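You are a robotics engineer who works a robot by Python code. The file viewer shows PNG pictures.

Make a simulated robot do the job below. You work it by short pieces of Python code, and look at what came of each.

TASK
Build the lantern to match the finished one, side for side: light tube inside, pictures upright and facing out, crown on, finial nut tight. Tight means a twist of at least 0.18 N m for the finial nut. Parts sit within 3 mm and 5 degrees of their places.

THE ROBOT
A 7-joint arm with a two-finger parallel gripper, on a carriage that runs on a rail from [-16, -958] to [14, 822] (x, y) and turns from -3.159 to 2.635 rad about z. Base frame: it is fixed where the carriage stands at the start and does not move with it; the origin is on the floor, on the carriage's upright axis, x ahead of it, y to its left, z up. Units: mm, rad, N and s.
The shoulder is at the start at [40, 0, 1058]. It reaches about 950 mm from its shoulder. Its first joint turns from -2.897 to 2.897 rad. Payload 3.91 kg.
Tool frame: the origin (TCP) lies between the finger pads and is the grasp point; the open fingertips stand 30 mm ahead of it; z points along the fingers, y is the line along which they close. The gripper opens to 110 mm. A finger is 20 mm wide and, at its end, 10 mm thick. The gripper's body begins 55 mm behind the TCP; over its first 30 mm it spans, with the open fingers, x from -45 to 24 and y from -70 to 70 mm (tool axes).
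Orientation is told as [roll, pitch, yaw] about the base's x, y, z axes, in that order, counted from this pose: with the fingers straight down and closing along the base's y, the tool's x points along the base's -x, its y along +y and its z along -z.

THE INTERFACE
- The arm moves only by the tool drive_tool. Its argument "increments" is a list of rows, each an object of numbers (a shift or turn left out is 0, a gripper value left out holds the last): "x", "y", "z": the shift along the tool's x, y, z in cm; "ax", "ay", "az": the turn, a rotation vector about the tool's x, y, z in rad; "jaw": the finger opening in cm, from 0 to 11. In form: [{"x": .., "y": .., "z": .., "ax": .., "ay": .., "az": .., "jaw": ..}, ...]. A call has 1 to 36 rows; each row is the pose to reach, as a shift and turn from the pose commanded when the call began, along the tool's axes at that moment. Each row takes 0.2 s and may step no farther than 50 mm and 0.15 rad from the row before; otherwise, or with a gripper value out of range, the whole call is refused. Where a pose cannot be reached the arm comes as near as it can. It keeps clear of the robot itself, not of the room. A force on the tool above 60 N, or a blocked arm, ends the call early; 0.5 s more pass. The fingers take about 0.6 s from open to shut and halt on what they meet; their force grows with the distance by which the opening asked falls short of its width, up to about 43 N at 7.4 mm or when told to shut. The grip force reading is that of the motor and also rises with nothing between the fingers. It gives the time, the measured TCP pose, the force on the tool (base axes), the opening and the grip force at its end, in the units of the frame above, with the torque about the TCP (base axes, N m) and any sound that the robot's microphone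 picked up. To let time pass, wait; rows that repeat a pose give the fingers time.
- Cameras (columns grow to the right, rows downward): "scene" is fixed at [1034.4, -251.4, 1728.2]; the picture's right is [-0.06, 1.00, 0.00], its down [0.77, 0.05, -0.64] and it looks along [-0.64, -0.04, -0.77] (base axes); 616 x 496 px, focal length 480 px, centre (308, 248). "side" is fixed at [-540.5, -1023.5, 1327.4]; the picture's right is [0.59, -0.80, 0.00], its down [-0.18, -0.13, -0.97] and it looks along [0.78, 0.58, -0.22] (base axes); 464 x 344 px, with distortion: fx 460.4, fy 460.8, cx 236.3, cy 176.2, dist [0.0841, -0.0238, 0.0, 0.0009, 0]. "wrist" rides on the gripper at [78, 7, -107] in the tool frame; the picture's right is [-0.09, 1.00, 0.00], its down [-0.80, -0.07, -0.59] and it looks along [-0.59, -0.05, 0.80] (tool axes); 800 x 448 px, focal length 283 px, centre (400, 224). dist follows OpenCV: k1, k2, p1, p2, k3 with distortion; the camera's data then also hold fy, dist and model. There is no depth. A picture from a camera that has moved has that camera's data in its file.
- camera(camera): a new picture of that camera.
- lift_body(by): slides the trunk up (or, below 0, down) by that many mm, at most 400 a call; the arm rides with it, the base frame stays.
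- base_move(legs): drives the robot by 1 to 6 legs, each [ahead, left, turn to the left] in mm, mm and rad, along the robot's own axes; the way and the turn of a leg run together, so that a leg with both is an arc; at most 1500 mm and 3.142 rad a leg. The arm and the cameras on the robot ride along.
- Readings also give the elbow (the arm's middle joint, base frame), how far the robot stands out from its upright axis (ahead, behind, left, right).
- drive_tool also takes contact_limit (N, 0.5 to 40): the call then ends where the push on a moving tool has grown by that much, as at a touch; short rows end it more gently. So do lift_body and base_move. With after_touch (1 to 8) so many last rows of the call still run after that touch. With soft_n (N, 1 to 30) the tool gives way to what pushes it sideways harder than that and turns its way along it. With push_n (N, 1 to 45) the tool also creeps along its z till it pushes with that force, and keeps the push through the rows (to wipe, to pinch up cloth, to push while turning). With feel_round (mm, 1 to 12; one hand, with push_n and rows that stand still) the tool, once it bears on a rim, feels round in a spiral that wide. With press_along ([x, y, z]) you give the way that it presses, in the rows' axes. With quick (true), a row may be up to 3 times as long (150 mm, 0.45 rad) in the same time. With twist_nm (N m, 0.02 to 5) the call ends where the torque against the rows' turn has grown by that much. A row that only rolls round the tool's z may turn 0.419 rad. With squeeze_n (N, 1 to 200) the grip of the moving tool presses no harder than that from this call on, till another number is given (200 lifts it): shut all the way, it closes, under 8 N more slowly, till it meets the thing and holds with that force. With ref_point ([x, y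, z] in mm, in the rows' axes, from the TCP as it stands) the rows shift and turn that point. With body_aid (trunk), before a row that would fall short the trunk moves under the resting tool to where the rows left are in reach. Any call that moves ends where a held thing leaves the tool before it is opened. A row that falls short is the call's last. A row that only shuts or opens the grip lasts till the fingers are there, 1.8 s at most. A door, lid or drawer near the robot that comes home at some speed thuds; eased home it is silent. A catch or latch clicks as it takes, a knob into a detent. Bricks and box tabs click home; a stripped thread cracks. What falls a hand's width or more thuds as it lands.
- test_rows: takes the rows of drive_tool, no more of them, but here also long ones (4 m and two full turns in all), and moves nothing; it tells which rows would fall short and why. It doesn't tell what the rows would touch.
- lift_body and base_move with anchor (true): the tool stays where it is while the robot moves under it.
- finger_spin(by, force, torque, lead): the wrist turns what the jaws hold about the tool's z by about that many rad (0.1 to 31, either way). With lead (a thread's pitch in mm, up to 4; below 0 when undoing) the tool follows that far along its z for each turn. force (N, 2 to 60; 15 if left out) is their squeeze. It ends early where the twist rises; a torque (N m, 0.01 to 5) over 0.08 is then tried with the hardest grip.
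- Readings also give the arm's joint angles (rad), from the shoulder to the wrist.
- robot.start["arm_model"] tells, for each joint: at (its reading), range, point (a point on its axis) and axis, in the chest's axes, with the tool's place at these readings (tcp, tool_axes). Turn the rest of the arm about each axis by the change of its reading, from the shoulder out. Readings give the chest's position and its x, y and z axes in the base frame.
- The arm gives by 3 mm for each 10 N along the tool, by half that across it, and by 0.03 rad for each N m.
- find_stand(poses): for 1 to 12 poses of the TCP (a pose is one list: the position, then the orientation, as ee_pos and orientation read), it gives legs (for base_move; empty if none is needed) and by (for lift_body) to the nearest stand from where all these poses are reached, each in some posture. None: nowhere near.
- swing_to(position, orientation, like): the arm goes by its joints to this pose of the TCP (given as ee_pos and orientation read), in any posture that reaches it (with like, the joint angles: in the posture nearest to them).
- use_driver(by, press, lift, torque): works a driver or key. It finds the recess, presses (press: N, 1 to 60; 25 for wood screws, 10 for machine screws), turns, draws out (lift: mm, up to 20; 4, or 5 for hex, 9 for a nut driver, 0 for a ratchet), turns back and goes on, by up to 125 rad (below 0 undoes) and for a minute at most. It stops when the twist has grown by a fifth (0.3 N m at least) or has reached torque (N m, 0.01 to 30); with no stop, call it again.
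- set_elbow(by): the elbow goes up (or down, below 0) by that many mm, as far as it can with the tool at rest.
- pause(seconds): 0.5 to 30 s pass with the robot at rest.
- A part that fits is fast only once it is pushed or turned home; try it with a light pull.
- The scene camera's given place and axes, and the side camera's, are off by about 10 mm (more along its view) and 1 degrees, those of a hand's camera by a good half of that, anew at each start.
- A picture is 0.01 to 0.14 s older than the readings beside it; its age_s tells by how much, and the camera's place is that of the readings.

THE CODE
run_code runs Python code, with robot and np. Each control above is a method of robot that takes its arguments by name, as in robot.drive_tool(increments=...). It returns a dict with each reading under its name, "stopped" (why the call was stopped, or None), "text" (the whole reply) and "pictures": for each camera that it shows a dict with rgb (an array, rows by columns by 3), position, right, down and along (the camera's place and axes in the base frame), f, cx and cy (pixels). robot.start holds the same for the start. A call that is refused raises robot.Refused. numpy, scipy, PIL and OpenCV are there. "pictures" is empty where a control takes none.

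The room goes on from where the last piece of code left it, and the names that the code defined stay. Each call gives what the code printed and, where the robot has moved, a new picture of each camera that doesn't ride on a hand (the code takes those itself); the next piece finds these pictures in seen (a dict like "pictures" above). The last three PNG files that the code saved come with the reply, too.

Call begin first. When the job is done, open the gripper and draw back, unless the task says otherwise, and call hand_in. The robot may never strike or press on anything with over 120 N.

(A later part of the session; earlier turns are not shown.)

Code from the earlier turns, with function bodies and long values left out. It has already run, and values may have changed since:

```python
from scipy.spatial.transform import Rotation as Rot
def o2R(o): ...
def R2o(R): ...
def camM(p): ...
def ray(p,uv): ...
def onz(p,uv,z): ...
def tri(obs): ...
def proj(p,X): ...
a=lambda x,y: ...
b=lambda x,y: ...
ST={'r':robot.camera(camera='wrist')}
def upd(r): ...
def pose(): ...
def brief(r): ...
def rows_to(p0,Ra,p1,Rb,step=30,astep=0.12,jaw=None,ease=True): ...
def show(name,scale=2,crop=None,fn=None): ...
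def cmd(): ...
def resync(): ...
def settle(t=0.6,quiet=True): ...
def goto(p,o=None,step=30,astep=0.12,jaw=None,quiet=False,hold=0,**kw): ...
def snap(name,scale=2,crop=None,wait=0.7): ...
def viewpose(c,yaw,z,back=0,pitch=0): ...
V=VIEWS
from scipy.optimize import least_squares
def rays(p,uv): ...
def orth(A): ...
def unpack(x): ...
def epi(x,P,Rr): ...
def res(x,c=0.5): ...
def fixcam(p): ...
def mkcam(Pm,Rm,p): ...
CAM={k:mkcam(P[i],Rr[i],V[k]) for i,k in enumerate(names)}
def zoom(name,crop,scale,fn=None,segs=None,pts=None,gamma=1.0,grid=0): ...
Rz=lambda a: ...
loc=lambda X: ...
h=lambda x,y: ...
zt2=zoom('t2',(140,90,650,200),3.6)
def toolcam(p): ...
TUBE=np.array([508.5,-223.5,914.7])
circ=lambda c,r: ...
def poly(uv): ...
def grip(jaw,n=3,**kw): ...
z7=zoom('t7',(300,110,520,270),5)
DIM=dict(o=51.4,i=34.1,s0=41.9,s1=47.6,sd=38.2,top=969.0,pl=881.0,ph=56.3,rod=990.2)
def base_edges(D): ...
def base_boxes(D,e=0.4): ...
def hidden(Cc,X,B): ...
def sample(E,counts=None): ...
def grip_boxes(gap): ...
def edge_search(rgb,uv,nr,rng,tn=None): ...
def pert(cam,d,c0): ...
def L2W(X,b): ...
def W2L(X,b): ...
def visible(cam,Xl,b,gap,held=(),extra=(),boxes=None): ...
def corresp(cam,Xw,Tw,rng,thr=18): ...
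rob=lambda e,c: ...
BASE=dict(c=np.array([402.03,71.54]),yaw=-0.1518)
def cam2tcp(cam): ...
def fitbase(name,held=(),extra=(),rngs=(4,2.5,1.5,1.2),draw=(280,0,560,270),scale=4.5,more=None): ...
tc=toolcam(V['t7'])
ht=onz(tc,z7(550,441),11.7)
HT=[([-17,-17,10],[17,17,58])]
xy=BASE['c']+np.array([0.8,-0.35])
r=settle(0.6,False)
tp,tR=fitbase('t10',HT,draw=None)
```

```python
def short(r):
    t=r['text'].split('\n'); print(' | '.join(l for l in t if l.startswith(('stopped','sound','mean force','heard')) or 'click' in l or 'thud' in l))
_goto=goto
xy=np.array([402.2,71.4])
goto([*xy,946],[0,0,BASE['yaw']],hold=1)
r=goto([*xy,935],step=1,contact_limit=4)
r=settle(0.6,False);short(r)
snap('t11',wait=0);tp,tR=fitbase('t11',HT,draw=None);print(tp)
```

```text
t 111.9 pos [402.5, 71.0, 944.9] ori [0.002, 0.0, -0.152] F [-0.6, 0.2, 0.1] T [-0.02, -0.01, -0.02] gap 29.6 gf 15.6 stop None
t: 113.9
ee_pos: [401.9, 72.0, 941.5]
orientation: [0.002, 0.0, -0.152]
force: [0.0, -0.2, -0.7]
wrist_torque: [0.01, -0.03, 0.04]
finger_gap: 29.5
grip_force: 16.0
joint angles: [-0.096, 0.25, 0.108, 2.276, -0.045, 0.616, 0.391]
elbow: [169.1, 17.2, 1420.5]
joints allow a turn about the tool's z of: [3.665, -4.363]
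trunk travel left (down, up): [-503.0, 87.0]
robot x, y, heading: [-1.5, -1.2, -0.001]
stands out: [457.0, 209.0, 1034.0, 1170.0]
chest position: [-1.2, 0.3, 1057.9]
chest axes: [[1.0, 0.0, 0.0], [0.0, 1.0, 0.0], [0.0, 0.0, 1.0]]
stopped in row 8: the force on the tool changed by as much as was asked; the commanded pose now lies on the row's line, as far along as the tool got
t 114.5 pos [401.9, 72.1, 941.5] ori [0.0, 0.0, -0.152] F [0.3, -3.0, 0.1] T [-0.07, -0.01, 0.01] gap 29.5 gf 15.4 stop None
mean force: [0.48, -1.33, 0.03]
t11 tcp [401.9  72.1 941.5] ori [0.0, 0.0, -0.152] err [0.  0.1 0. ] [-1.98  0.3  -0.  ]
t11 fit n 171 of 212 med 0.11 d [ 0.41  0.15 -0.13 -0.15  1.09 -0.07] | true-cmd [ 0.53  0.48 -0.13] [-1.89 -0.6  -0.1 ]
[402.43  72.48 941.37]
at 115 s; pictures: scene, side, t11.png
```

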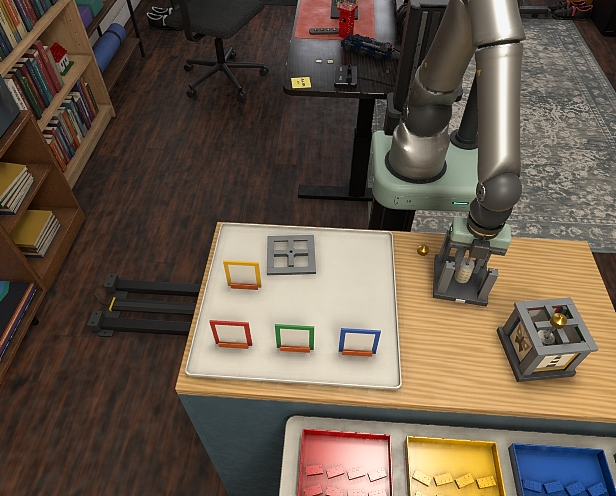

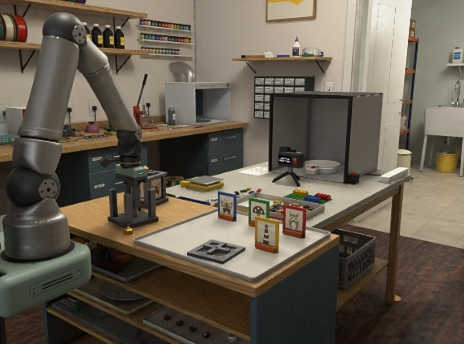

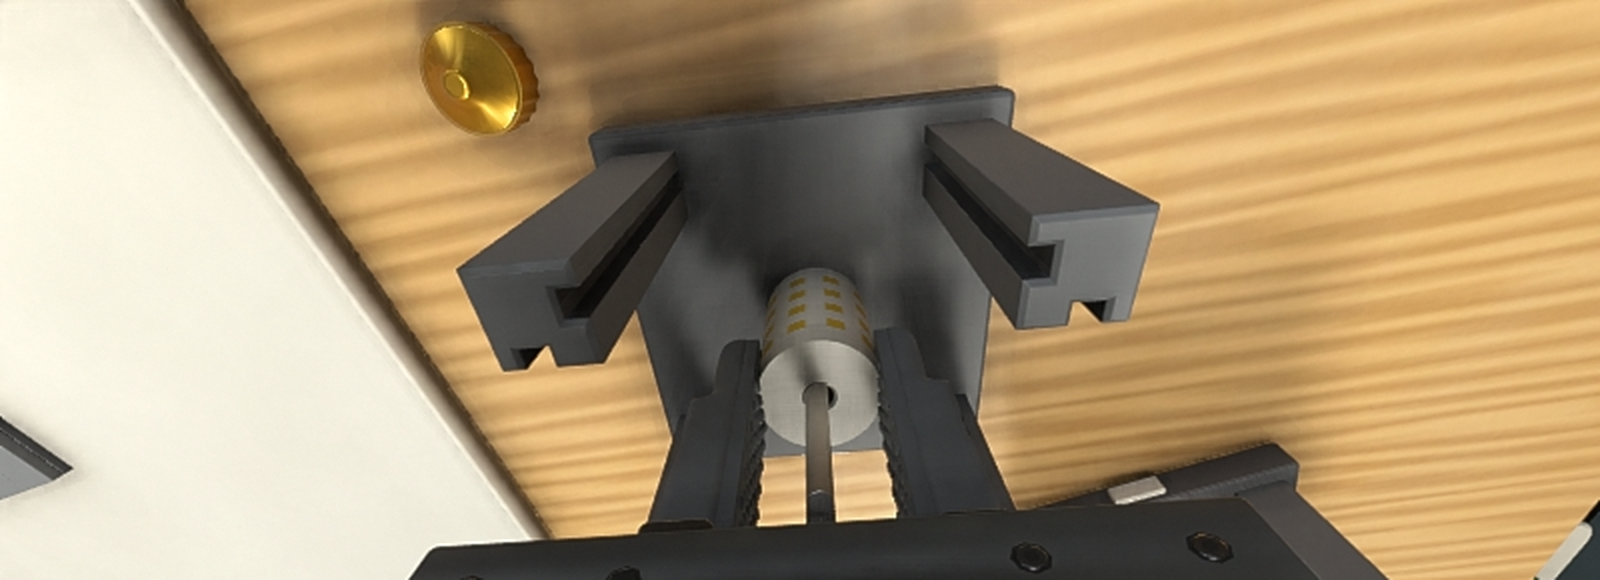

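```python
def goto(p,o=None,step=30,astep=0.12,jaw=None,quiet=False,hold=0,**kw):
    p0,Ra=cmd()
    Rb=Ra if o is None else (o2R(o) if np.ndim(o)==1 else o)
    p=np.array(p,float)
    rows=rows_to(p0,Ra,p,Rb,step,astep,jaw)
    rows+= [rows[-1]]*hold
    if len(rows)>36:
        Rm=Ra@Rot.from_rotvec(Rot.from_matrix(Ra.T@Rb).as_rotvec()/2).as_matrix()
        r=goto((p0+p)/2,Rm,step,astep,jaw,True,0,**kw)
        if r['stopped']: return r
        return goto(p,Rb,step,astep,jaw,quiet,hold,**kw)
    t=robot.test_rows(increments=rows)['text']
    if 'every row is in reach' not in t: raise RuntimeError(t)
    r=upd(robot.drive_tool(increments=rows,**kw))
    if r['stopped']:
        m=np.array(r['ee_pos']);d=p-p0;L2=d@d
        if 'on the row' in r['text'] and L2>1e-6:
            f=np.clip((m-p0)@d/L2,0,1);ST['cp']=p0+f*d;ST['cR']=Ra@Rot.from_rotvec(f*Rot.from_matrix(Ra.T@Rb).as_rotvec()).as_matrix()
        else: ST['cp'],ST['cR']=pose()
        brief(r);short(r)
    else:
        ST['cp'],ST['cR']=p,Rb
        if not quiet: brief(r)
    return r
ST['cp']=np.array([402.2,71.4,941.5]);ST['cR']=o2R([0,0,BASE['yaw']])
r=goto([402.2,71.2,937],step=0.8,contact_limit=6)
r=settle(0.8,False);short(r)
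snap('t11',wait=0);tp,tR=fitbase('t11',HT,draw=None);print(tp)
```

```text
t 116.2 pos [404.0, 72.4, 940.7] ori [0.002, 0.0, -0.152] F [-0.5, 0.0, 0.6] T [-0.02, -0.02, 0.01] gap 29.5 gf 15.5 stop stopped in row 6: the force on the tool changed by as much as was asked; the commanded pose now lies on the row's line, as far along as the tool got
stopped in row 6: the force on the tool changed by as much as was asked; the commanded pose now lies on the row's line, as far along as the tool got
t 117.0 pos [404.0, 72.4, 940.7] ori [0.002, 0.0, -0.152] F [-0.1, 1.0, -0.6] T [0.02, 0.01, 0.0] gap 29.5 gf 15.1 stop None
mean force: [-0.06, 0.29, 0.32]
t11 tcp [404.   72.4 940.7] ori [0.002, 0.0, -0.152] err [ 1.8   1.03 -0.05] [ 1.98 -0.3  -0.2 ]
t11 fit n 169 of 207 med 0.12 d [-0.41  0.24  0.04  0.27  0.56 -0.05] | true-cmd [0.83 0.44 0.61] [ 1.88 -0.26 -0.12]
[403.03  71.81 941.35]
at 117 s; pictures: scene, side, t11.png
```

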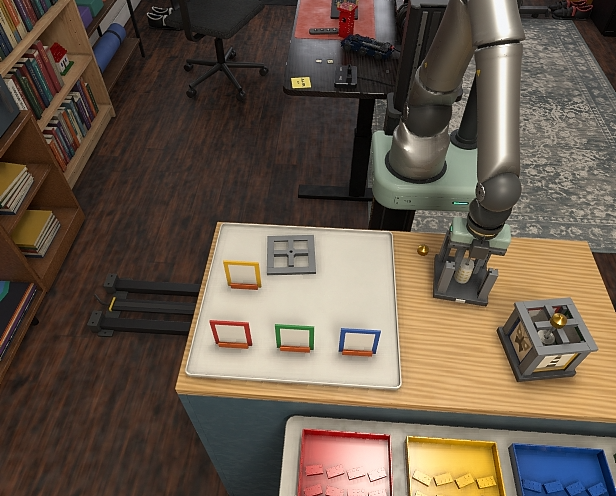

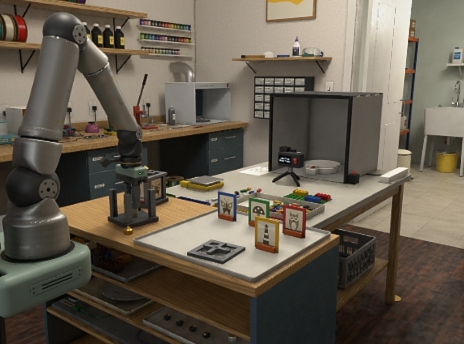

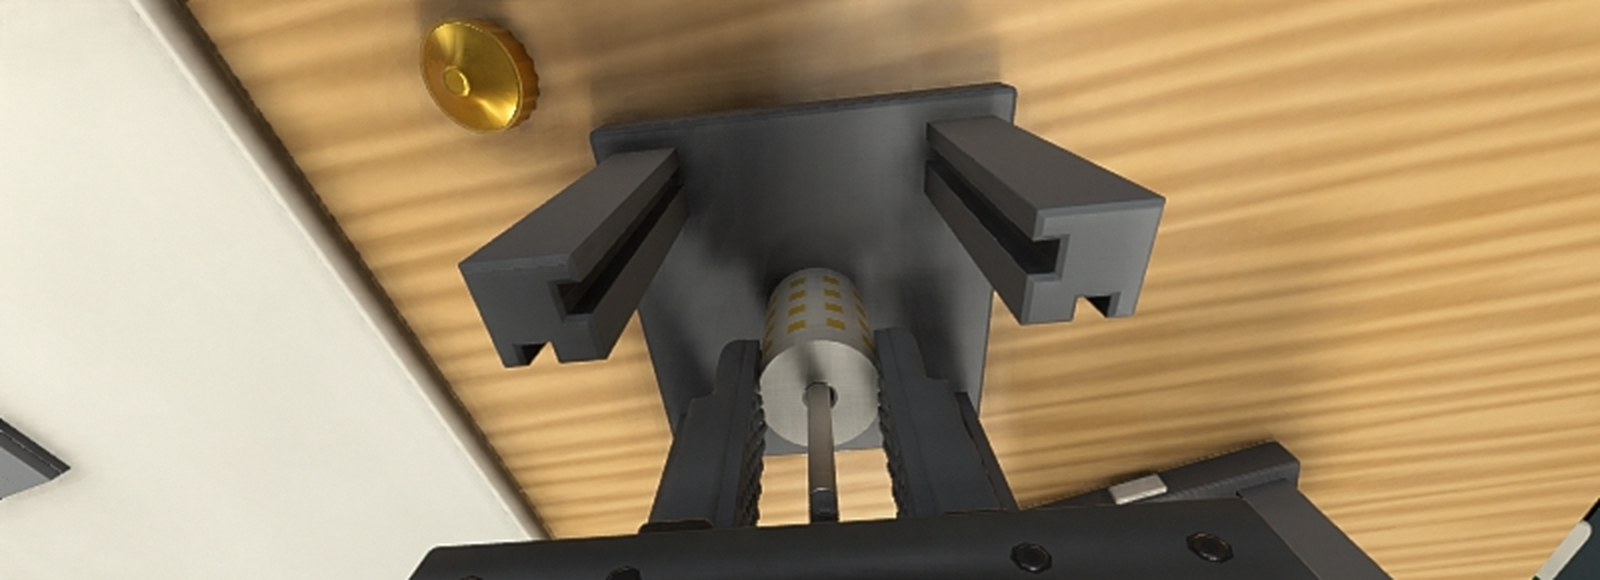

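```python
grip(46)
goto([*ST['cp'][:2],1040],step=15)
snap('t12');tp,tR=fitbase('t12',extra=[([-16,-16,880],[16,16,929])],more=lambda cam:poly(proj(cam,circ([*BASE['c'],928.8],16))))
```

```text
t 118.0 pos [404.3, 72.4, 940.4] ori [0.002, 0.0, -0.152] F [-0.1, -0.4, -0.2] T [0.01, -0.03, 0.01] gap 46.3 gf 0.0 stop None
t 120.3 pos [403.4, 71.6, 1039.2] ori [0.002, 0.0, -0.152] F [0.5, 1.0, -0.2] T [-0.01, -0.01, 0.01] gap 46.3 gf 0.1 stop None
t12 tcp [ 403.3   71.6 1039.4] ori [0.002, 0.0, -0.152] err [ 1.1   0.23 -0.6 ] [ 1.98 -0.3  -0.2 ]
t12 fit n 232 of 282 med 0.16 d [ 0.78 -0.55 -0.45 -0.23 -0.78  0.54] | true-cmd [ 1.61 -0.9  -0.82] [ 3.32 -0.99  0.2 ]
at 121 s; pictures: scene, side, t12.png, z_t12.png
```

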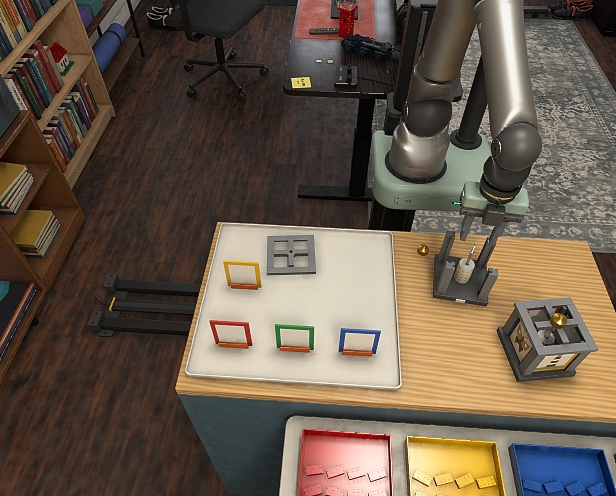

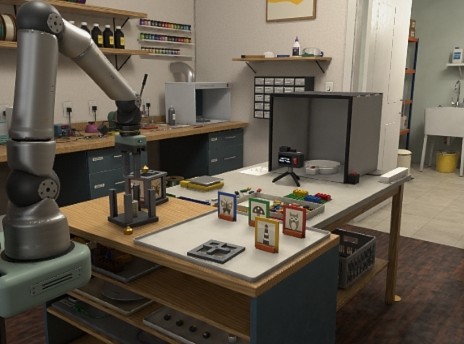

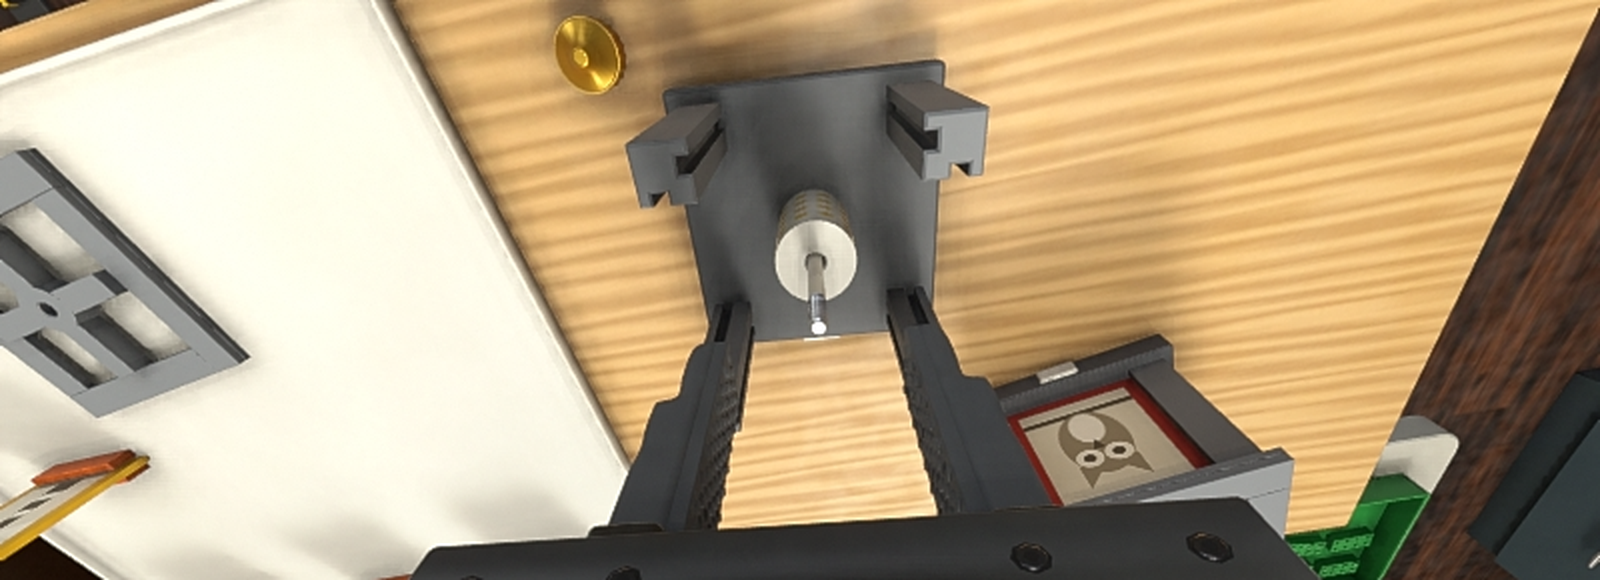

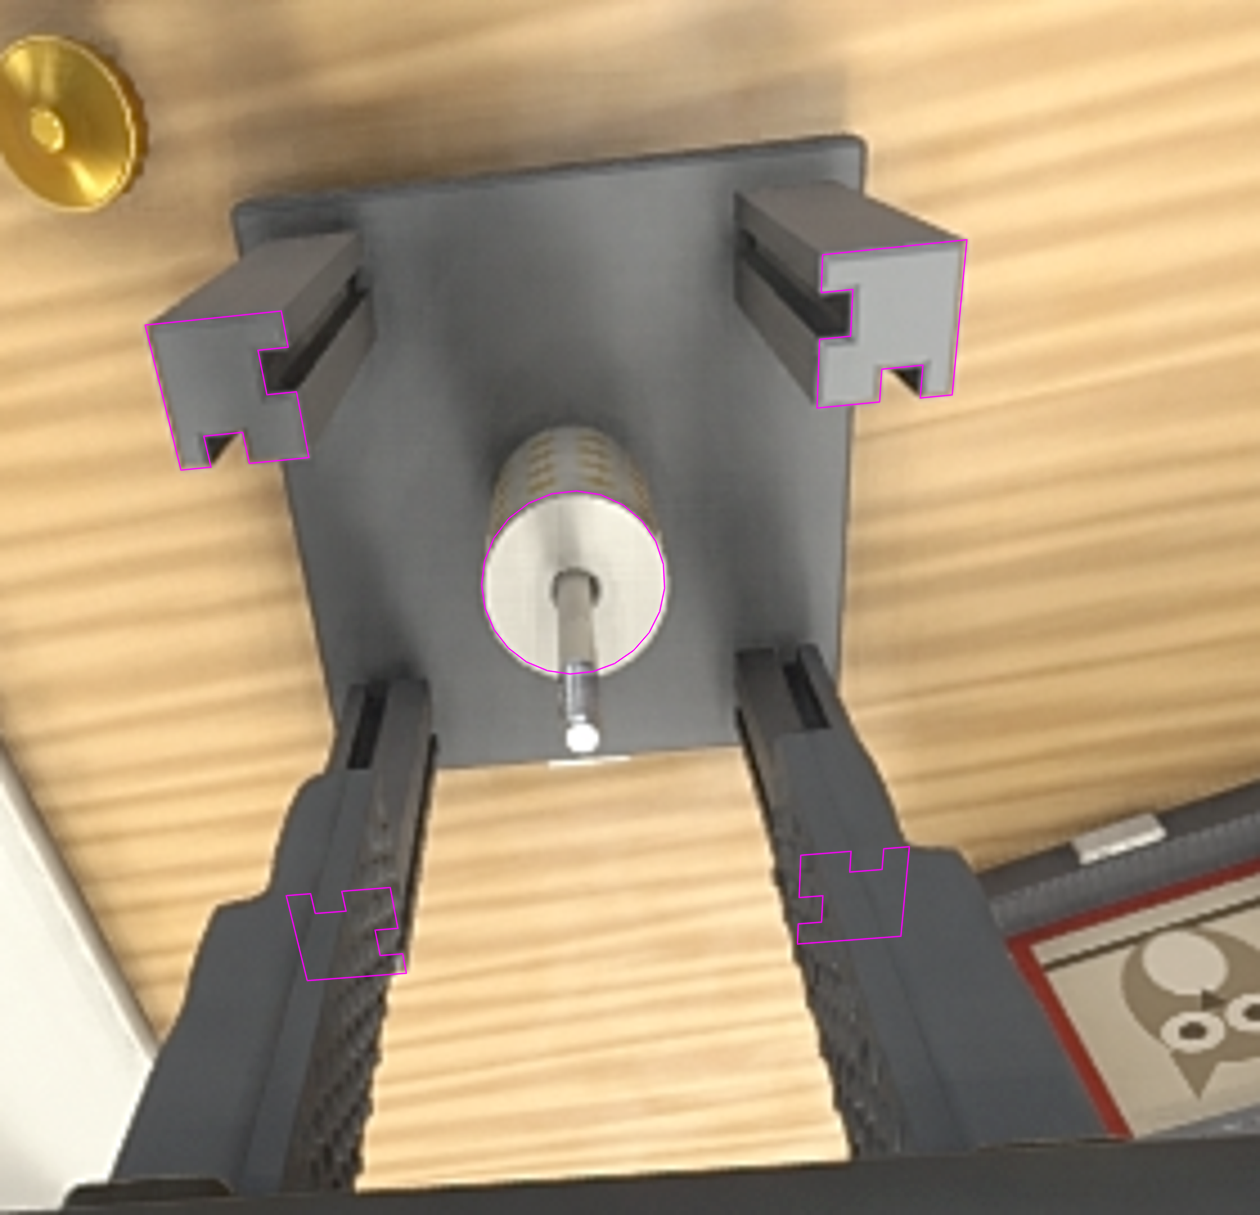

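```python
def box_edges(w,t,z0,z1):
    E=[]
    q=[(t/2,w/2),(t/2,-w/2),(-t/2,-w/2),(-t/2,w/2),(t/2,w/2)]
    for a_,b_ in zip(q[:-1],q[1:]):
        E.append(((*a_,z1),(*b_,z1),'top')); E.append(((*a_,z0),(*a_,z1),'vert'))
    return E
for k in ['v1','v2','v3','v6','b0','c2','c3','c4']: CAM[k]['cx']=399.5;CAM[k]['cy']=223.5
# rough corner picks (front face, top)
print('red',*tri([(CAM['t2'],zt2(424,293)),(CAM['v2'],h(658,412))]),*tri([(CAM['t2'],zt2(49,322)),(CAM['v2'],h(485,422)),(CAM['t3'],h(281,546))]))
print('blue',*tri([(CAM['t2'],zt2(1764,204)),(CAM['v2'],h(1270,375)),(CAM['c3'],h(463,468))]),*tri([(CAM['t2'],zt2(1344,233)),(CAM['t4'],h(1128,73)),(CAM['c3'],h(333,467))]))
print('yellow',*tri([(CAM['t3'],h(214,155)),(CAM['t7'],h(237,240)),(CAM['t5'],h(118,288)),(CAM['v1'],h(643,336))]),*tri([(CAM['t7'],h(17,300)),(CAM['v1'],h(471,350))]))
```

```text
red [ 585.47 -373.21  956.46] [0.28 0.28] [ 585.26 -448.77  955.1 ] [0.8  0.72 0.17]
blue [ 591.08 -124.84  953.26] [0.65 1.05 0.79] [ 590.86 -200.47  952.36] [0.36 0.45 0.45]
yellow [ 442.26 -372.18  953.71] [0.23 0.17 0.16 0.22] [ 440.92 -445.04  956.41] [0.11 0.11]
at 121 s; pictures: none, as the robot has not moved
```

```python
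PW,PT,PH=74.5,4.0,87.0
def panel_edges(w,t,hh=68):
    E=[]
    q=[(t/2,w/2),(t/2,-w/2),(-t/2,-w/2),(-t/2,w/2),(t/2,w/2)]
    for a_,b_ in zip(q[:-1],q[1:]):
        E.append(((*a_,0),(*b_,0),'top')); E.append(((*a_,-hh),(*a_,0),'vert'))
    return E
def pan_T(x):  # x,y,z,yaw,lean,pitch (mrad)
    return x[:3],Rz(x[3]/1000)@Rot.from_rotvec([x[5]/1000,x[4]/1000,0]).as_matrix()
def fitpanel(views,x0,sig=(3,3,1,30,30,3,0.7,0.3),rngs=(3,2,1.3),draw=True,hh=68):
    x0=np.r_[x0,PW,PT];x=x0.copy()
    _,_,KK,cn=sample(panel_edges(PW,PT,hh))
    def W(x):
        Xl,Tl,_,_=sample(panel_edges(x[6],x[7],hh),cn);t,Rr=pan_T(x);return Xl,Xl@Rr.T+t,Tl@Rr.T
    for rng in rngs:
        Xl,Xw,Tw=W(x);obs=[];t,Rr=pan_T(x)
        for k in views:
            cam=CAM[k];uv=proj(cam,Xw)
            ok=(uv[:,0]>4)&(uv[:,0]<795)&(uv[:,1]>4)&(uv[:,1]<300)
            ok&=~hidden((cam['position']-t)@Rr,Xl,[([-x[7]/2+.05,-x[6]/2+.05,-90],[x[7]/2-.05,x[6]/2-.05,-.05])])
            tc=toolcam(cam); Xt=((Xw-cam['position'])@camM(cam).T)@camM(tc)+tc['position']
            ok&=~hidden(tc['position'],Xt,grip_boxes(V[k].get('gap',110)))
            q,nr,g=corresp(cam,Xw,Tw,rng,25);ok&=g;obs.append((cam,ok,q[ok],nr[ok]))
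        def f(x):
            Xw=W(x)[1];return np.concatenate([((proj(cam,Xw[ok])-q)*nr).sum(1) for cam,ok,q,nr in obs])
        x=least_squares(lambda x:np.r_[rob(f(x),0.25*rng+0.1)*0.7,(x-x0)/np.array(sig)],x).x
    print('panel',x,'n',len(f(x)),'med',np.median(abs(f(x))).round(2))
    if draw:
        k=views[0];t,Rr=pan_T(x)
        segs=[tuple(proj(CAM[k],np.array([a_,b_])@Rr.T+t)) for a_,b_,_ in panel_edges(x[6],x[7],PH)]
        zoom(k,(330,40,490,270),5,segs=segs)
    return x
PAN=dict(yellow=[443.6,-408.6,954.5,0,0,0],red=[587.4,-411,954.5,0,0,0],green=[590,-288,954.3,-15,0,0],blue=[593,-162.6,954,0,0,0])
goto([420,0,1060],[0,0,-0.4],quiet=True)
goto([443.6,-408.6,1040],[0,0,-np.pi/2],jaw=30,quiet=True)
goto([443.6,-408.6,1002],step=15,quiet=True)
CAM['y0']=fixcam(snap('y0'))
xp=fitpanel(['y0','t3','t5','t7'],PAN['yellow'])
```

```text
y0 tcp [ 445.9 -408.1 1002.7] ori [-0.002, 0.001, -1.567] err [2.3 0.5 0.7] [1.  2.  3.8]
panel [ 443.37 -412.81  951.57  -15.91    1.65   -0.79   74.27    4.22] n 396 med 0.33
at 128 s; pictures: scene, side, y0.png, z_y0.png
```

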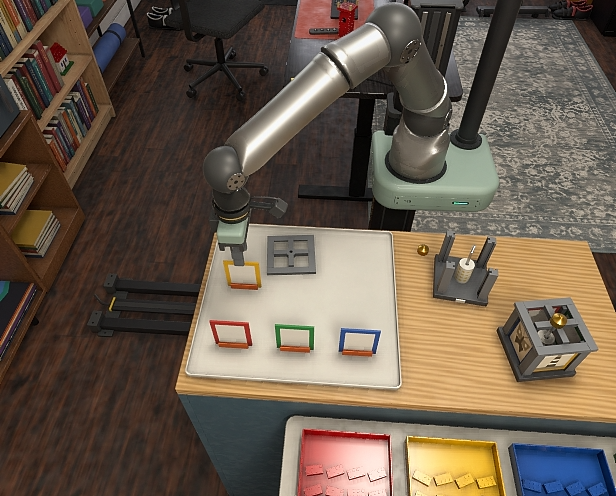

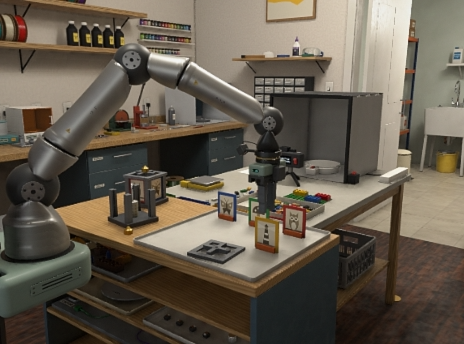

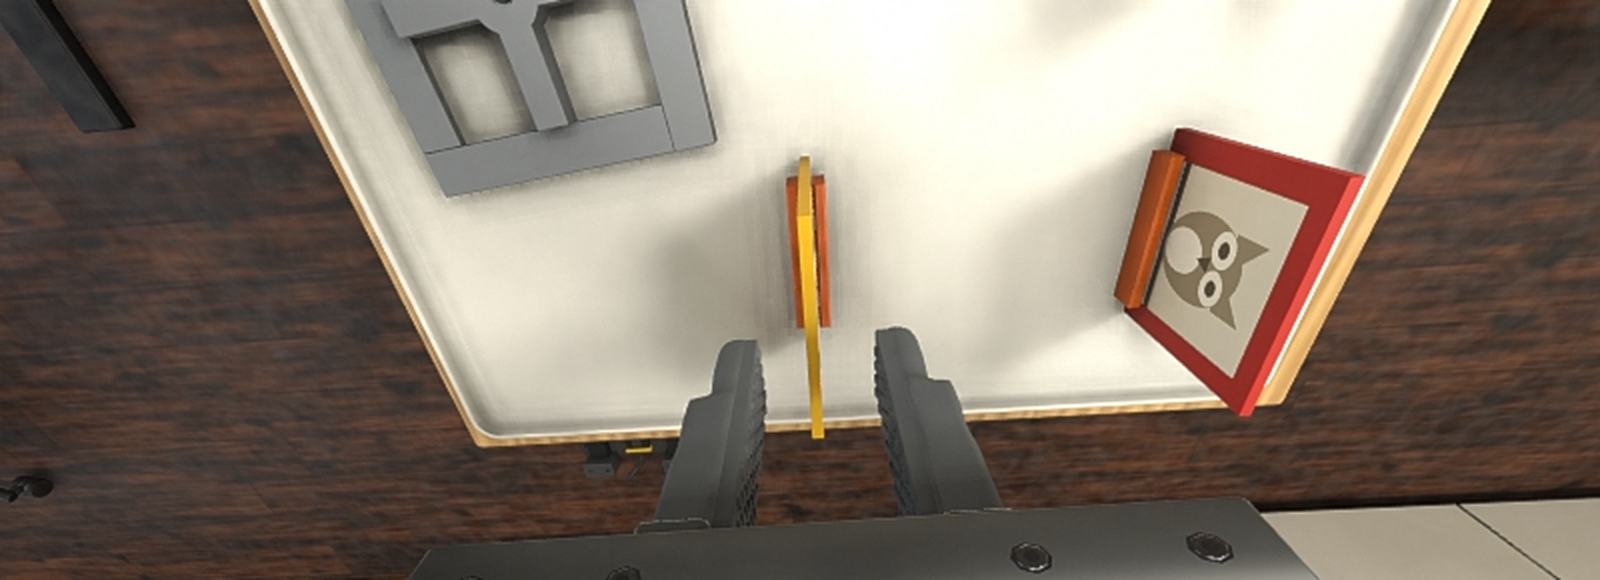

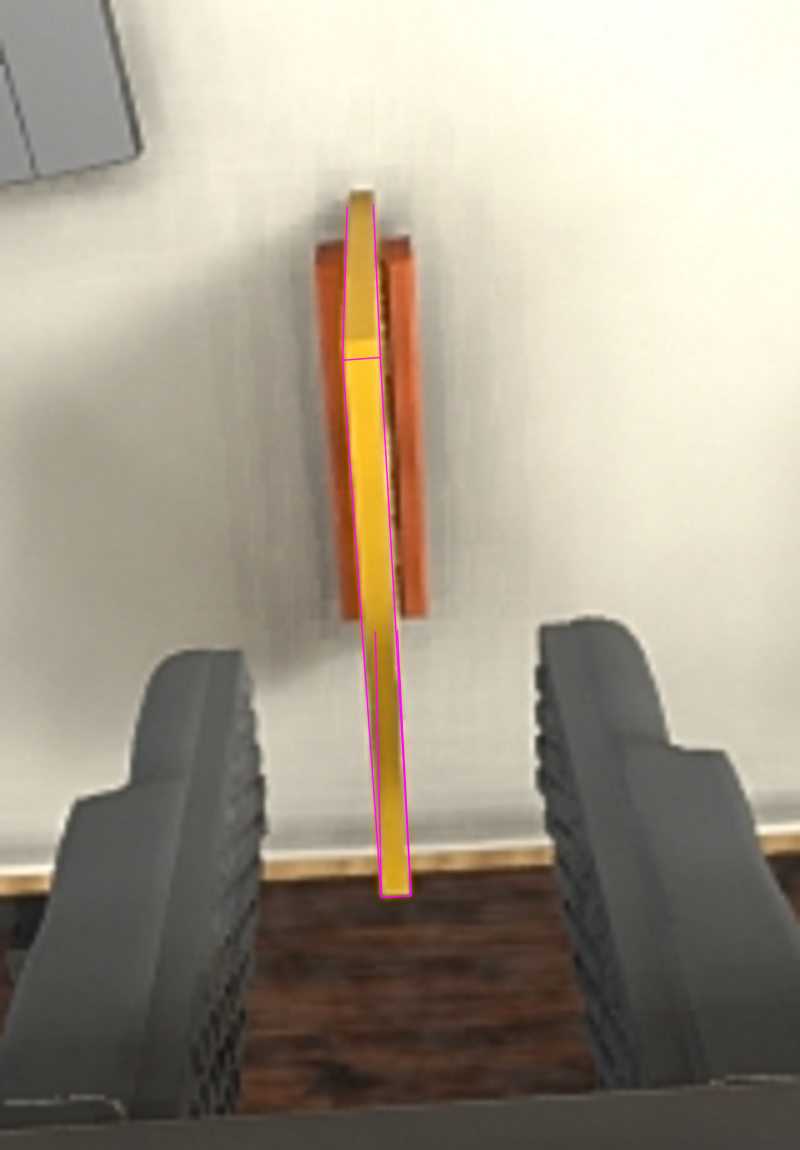

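```python
zy=lambda x,y:((x+0.5)/5-0.5+330,(y+0.5)/5-0.5+40)
cam=CAM['y0']
for z in(952,953,954,955,956):
    n_=onz(cam,zy(362,339),z);f_=onz(cam,zy(396,896),z)
    o_,d_=ray(cam,zy(361,190));bt=o_+d_*(n_[1]-o_[1])/d_[1]
    print(z,n_,f_,np.linalg.norm(n_-f_),bt)
cam=CAM['t1'];zz=lambda x,y:((x+0.5)/5-0.5+340,(y+0.5)/5-0.5+40)
for z in(952,953,954,955,956):
    n_=onz(cam,zz(268,184),z);f_=onz(cam,zz(310,760),z)
    o_,d_=ray(cam,zz(280,85));bt=o_+d_*(n_[1]-o_[1])/d_[1]
    print(z,n_,f_,np.linalg.norm(n_-f_),bt)
```

```text
952 [ 444.25 -373.51  952.  ] [ 442.82 -449.62  952.  ] 76.12845915071732 [ 444.2  -373.51  865.09]
953 [ 444.27 -373.25  953.  ] [ 442.85 -448.9   953.  ] 75.66260088004508 [ 444.22 -373.25  866.62]
954 [ 444.29 -372.99  954.  ] [ 442.88 -448.17  954.  ] 75.19674260937278 [ 444.24 -372.99  868.15]
955 [ 444.31 -372.72  955.  ] [ 442.91 -447.44  955.  ] 74.73088433870048 [ 444.26 -372.72  869.69]
956 [ 444.33 -372.46  956.  ] [ 442.94 -446.72  956.  ] 74.26502606802818 [ 444.28 -372.46  871.22]
952 [ 589.18 -324.95  952.  ] [ 590.85 -249.32  952.  ] 75.64502058485535 [ 589.31 -324.95  863.96]
953 [ 589.14 -325.11  953.  ] [ 590.8  -249.91  953.  ] 75.22246138708765 [ 589.27 -325.11  865.45]
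954 [ 589.1  -325.28  954.  ] [ 590.75 -250.49  954.  ] 74.79990218932004 [ 589.22 -325.28  866.94]
955 [ 589.06 -325.44  955.  ] [ 590.7  -251.08  955.  ] 74.37734299155231 [ 589.18 -325.44  868.43]
956 [ 589.02 -325.6   956.  ] [ 590.65 -251.66  956.  ] 73.95478379378463 [ 589.14 -325.6   869.92]
at 128 s; pictures: none, as the robot has not moved
```

```python
PW,PT,PH=74.9,4.1,87.0
def offs(name):
    tp,tR=cam2tcp(CAM[name]); return tp-ST['cp'],Rot.from_matrix(tR@ST['cR'].T).as_rotvec()
def rebase(dp,dr=None):
    ST['cp']=ST['cp']+dp
    if dr is not None: ST['cR']=Rot.from_rotvec(dr).as_matrix()@ST['cR']
dp,dr=offs('y0');print(dp,dr*1000)
rebase(np.array([1.4,0,0]))
goto([443.5,-410.5,951],[0,0,-np.pi/2-0.018],step=12,jaw=22,hold=1)
CAM['y1']=fixcam(snap('y1'));print(offs('y1'))
zy=zoom('y1',(330,40,490,270),5)
```

```text
[1.74 0.66 1.46] [-0.32  2.3   3.29]
t 129.8 pos [444.3, -408.9, 951.0] ori [-0.003, 0.0, -1.586] F [-0.1, 0.1, 0.1] T [-0.03, -0.01, 0.03] gap 22.4 gf 0.2 stop None
y1 tcp [ 444.1 -408.9  951.3] ori [-0.003, 0.0, -1.586] err [0.6 1.6 0.3] [0.05 3.   2.8 ]
(array([-0.22,  1.43,  0.93]), array([-0.,  0.,  0.]))
at 131 s; pictures: scene, side, y1.png, z_y1.png
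```

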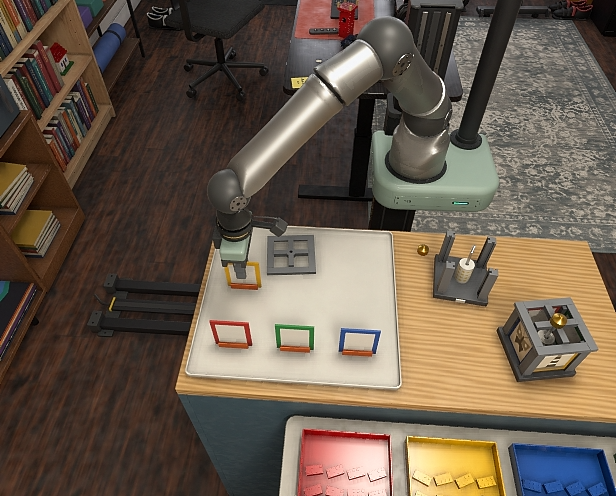

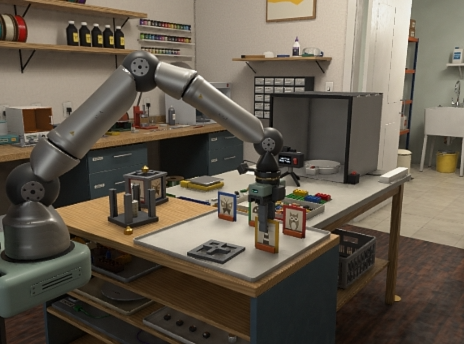

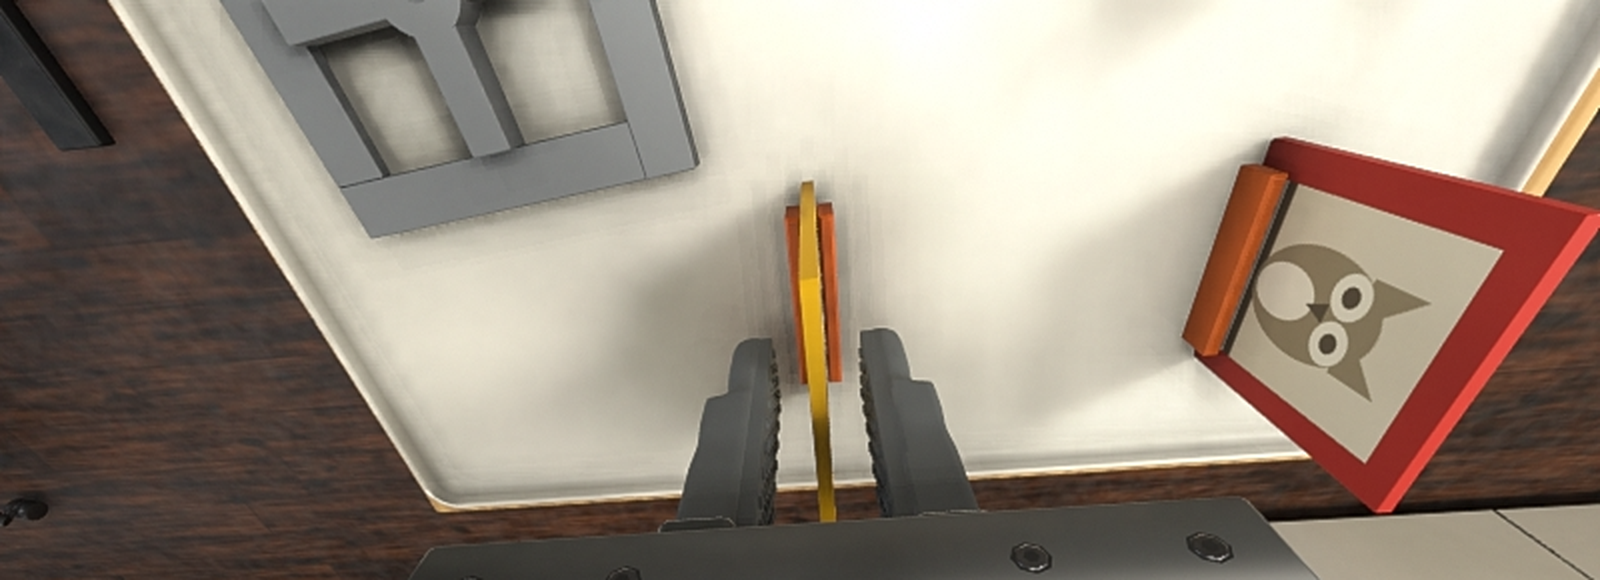

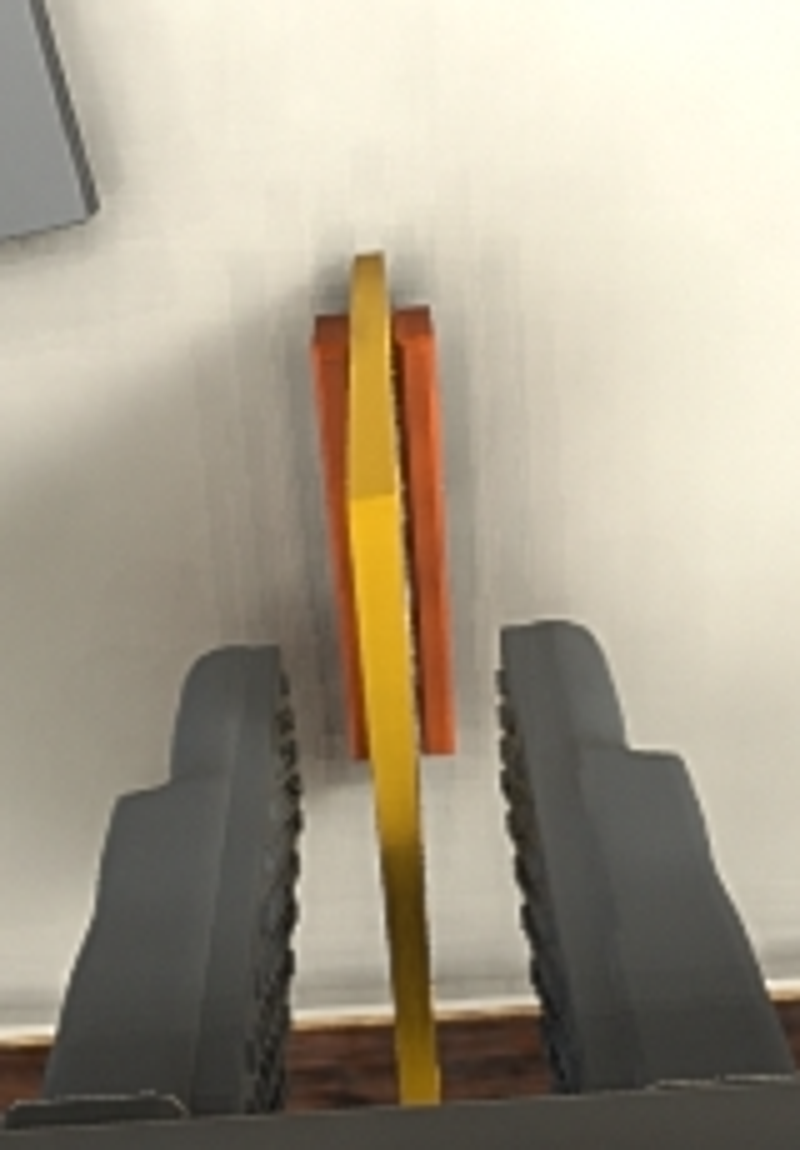

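```python
tc=toolcam(V['y1'])
print('near top',onz(tc,zy(372,495),-2),'near bot',onz(tc,zy(369,253),85),'far',onz(tc,zy(419,1100),-2))
print('tri top',*tri([(CAM['y1'],zy(372,495)),(CAM['y0'],zy(362,339))]))
grip(0,squeeze_n=30)
CAM['y2']=fixcam(snap('y2'))
p_,_=cmd()
r=goto(p_+[0,0,30],step=3,contact_limit=8)
CAM['y3']=fixcam(snap('y3'))
zoom('y2',(330,40,490,270),5);zoom('y3',(330,40,490,270),5);
```

```text
near top [36.51 -0.06 -2.  ] near bot [36.17  0.32 85.  ] far [-30.06  -0.44  -2.  ]
tri top [ 443.93 -373.96  950.18] [0.29 0.29]
t 131.9 pos [444.2, -408.9, 951.3] ori [-0.003, 0.0, -1.586] F [-1.1, 0.1, -0.3] T [0.02, -0.01, 0.02] gap 3.4 gf 26.7 stop None
y2 tcp [ 444.2 -408.9  951.3] ori [-0.003, 0.0, -1.586] err [0.7 1.6 0.3] [0.05 3.   2.8 ]
t 135.4 pos [441.8, -409.6, 981.5] ori [-0.003, 0.0, -1.586] F [0.5, 0.0, -0.6] T [-0.01, 0.02, 0.03] gap 3.4 gf 26.7 stop None
y3 tcp [ 441.8 -409.5  981.3] ori [-0.003, 0.0, -1.586] err [-1.7  1.   0.3] [0.05 3.   2.8 ]
at 136 s; pictures: scene, side, y3.png, z_y2.png, z_y3.png
```

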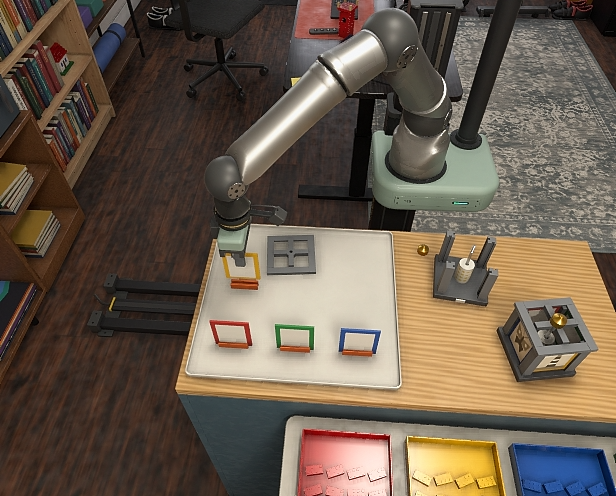

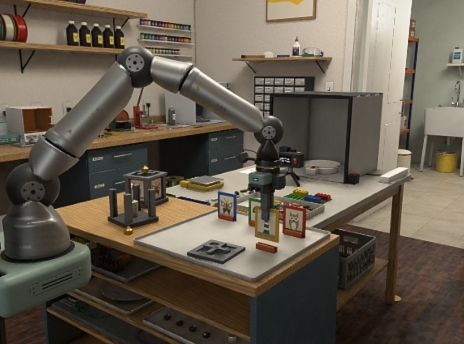

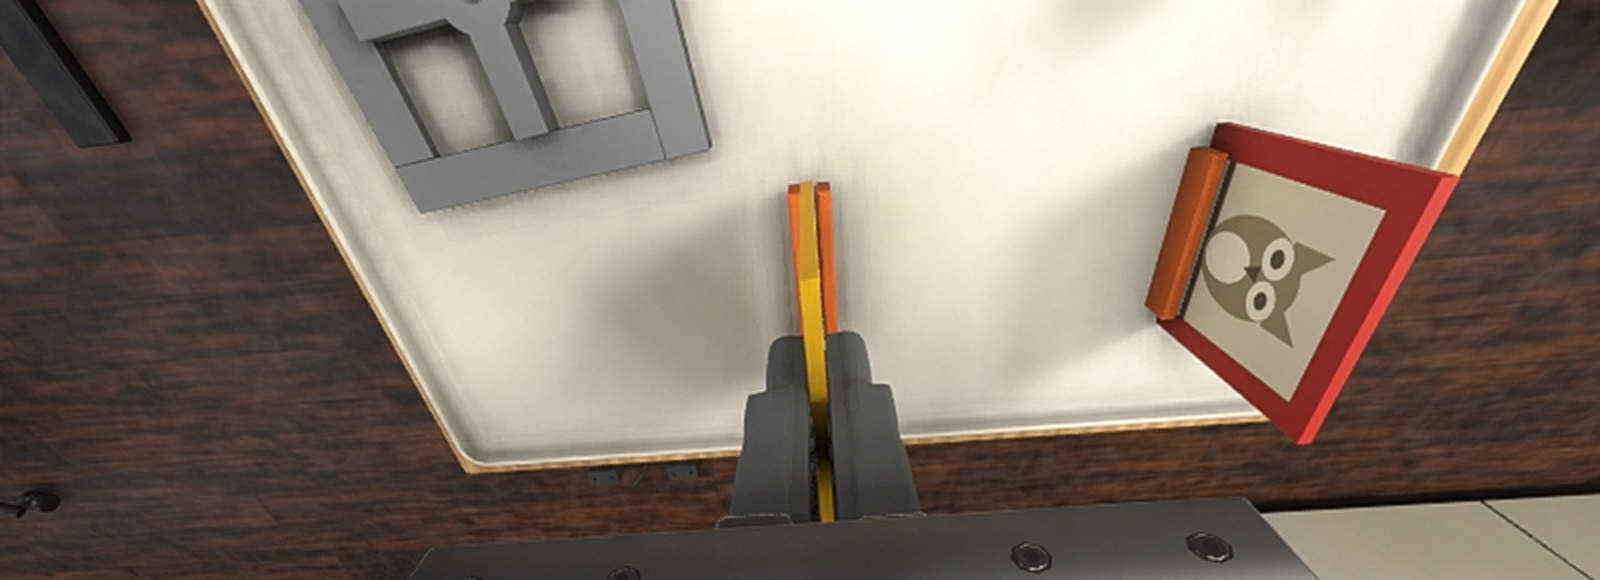

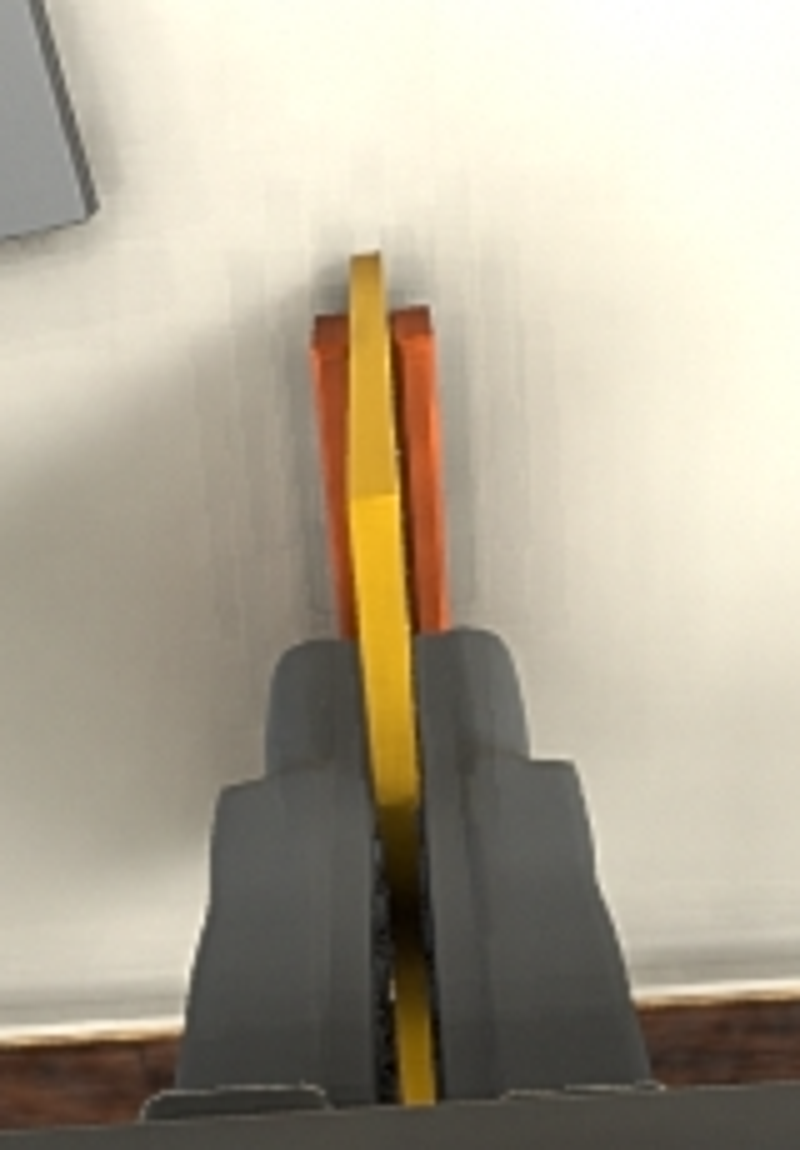

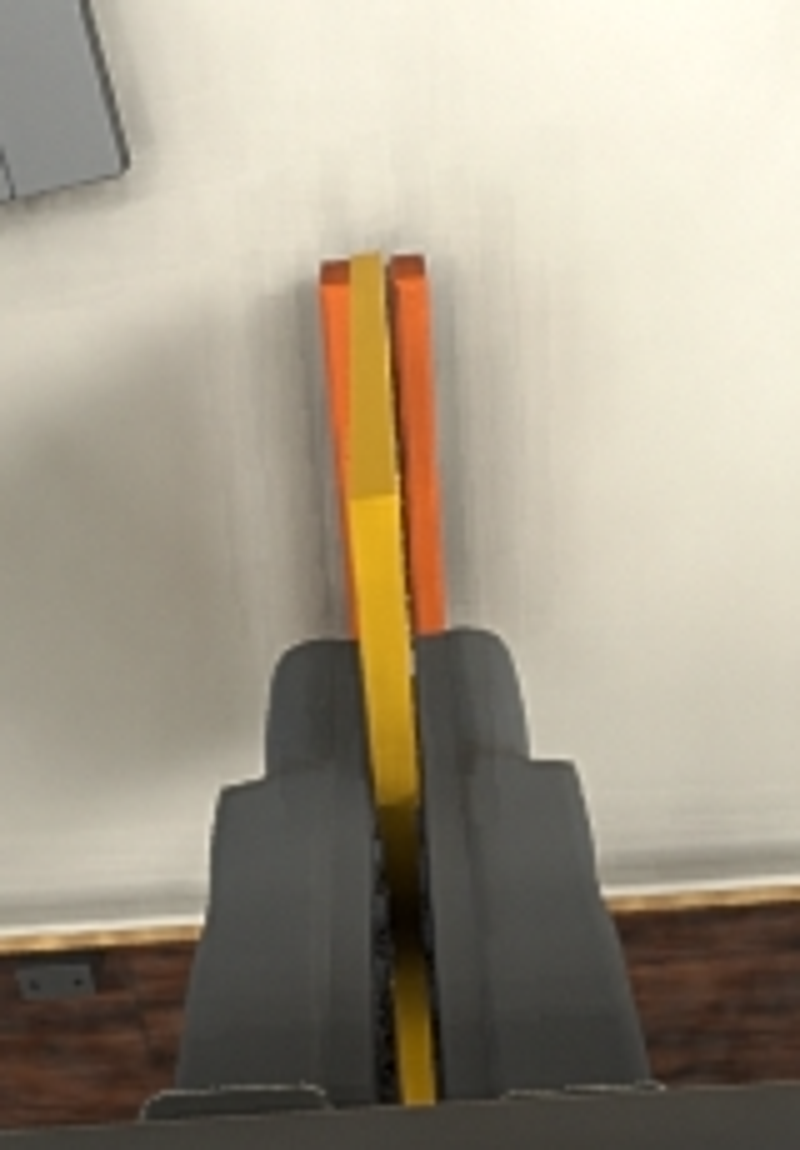

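```python
SLOT=44.95
def slot_target(side,psi_rel,cx,z):
    # side: local angle of the outward normal; psi_rel: tool yaw relative to the base
    Rb=o2R([0,0,BASE['yaw']+psi_rel]); c=L2W(np.array([SLOT*np.cos(side),SLOT*np.sin(side),z]),BASE)
    return c-Rb@np.array([cx,0,0]),Rb
INH=dict(cx=-1.1,zb=85.0,zt=-2.0,cy=0.0)
def held_panel(): return [([INH['cx']-PW/2-1,-3.5,INH['zt']-1],[INH['cx']+PW/2+1,3.5,INH['zb']+1])]
EXTRA=[([-17,-17,880],[17,17,930])]
def panel_report(name,side,crop=(300,20,520,270),scale=5):
    def more(cam):
        tp,tR=cam2tcp(cam)
        q=np.array([[INH['cx']+sx*PW/2,INH['cy']+sy*PT/2,INH['zb']] for sx,sy in[(1,1),(1,-1),(-1,-1),(-1,1),(1,1)]])
        return poly(proj(cam,q@tR.T+tp))
    tp,tR=fitbase(name,held_panel(),EXTRA,draw=crop,scale=scale,more=more)
    ends=np.array([[INH['cx']+sx*PW/2,INH['cy'],INH['zb']] for sx in(1,-1)])@tR.T+tp
    l=W2L(ends,BASE)@Rz(side)
    err=np.array([l[:,0].mean()-SLOT,l[:,1].mean(),0])
    print(' bottom ends (out-slot, along, z-top):',np.c_[l[:,0]-SLOT,l[:,1],l[:,2]-DIM['top']].round(2).tolist(),'err',err[:2],'tool z lean',(Rz(BASE['yaw']+side).T@tR[:,2])[:2]*1000)
    yerr=np.arctan((l[0,0]-l[1,0])/(l[0,1]-l[1,1]))
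    return Rz(BASE['yaw']+side)@err,-yerr
p_,_=cmd()
goto([p_[0],p_[1],1090],step=20,quiet=True)
side=np.pi;psi=-np.pi/2
tp_,tR_=slot_target(side,psi,INH['cx'],1090)
goto(tp_,tR_,quiet=True)
goto([*tp_[:2],1060],step=8,quiet=True)
snap('y4');e,ye=panel_report('y4',side);print(e,ye)
```

```text
y4 tcp [ 356.5   80.8 1060.6] ori [0.001, -0.005, -1.72] err [-1.26  1.38  0.6 ] [-5.09 -0.24  2.6 ]
y4 fit n 259 of 308 med 0.12 d [ 0.96 -0.03 -0.28 -0.09 -1.05 -0.83] | true-cmd [-1.46  1.23  0.22] [-4.78  0.48  2.59]
 bottom ends (out-slot, along, z-top): [[1.7, -38.03, 6.45], [1.51, 36.87, 6.81]] err [ 1.6  -0.58] tool z lean [-0.26  4.79]
[-1.5   0.82  0.  ] 0.0025904974893798793
at 144 s; pictures: scene, side, y4.png, z_y4.png
```

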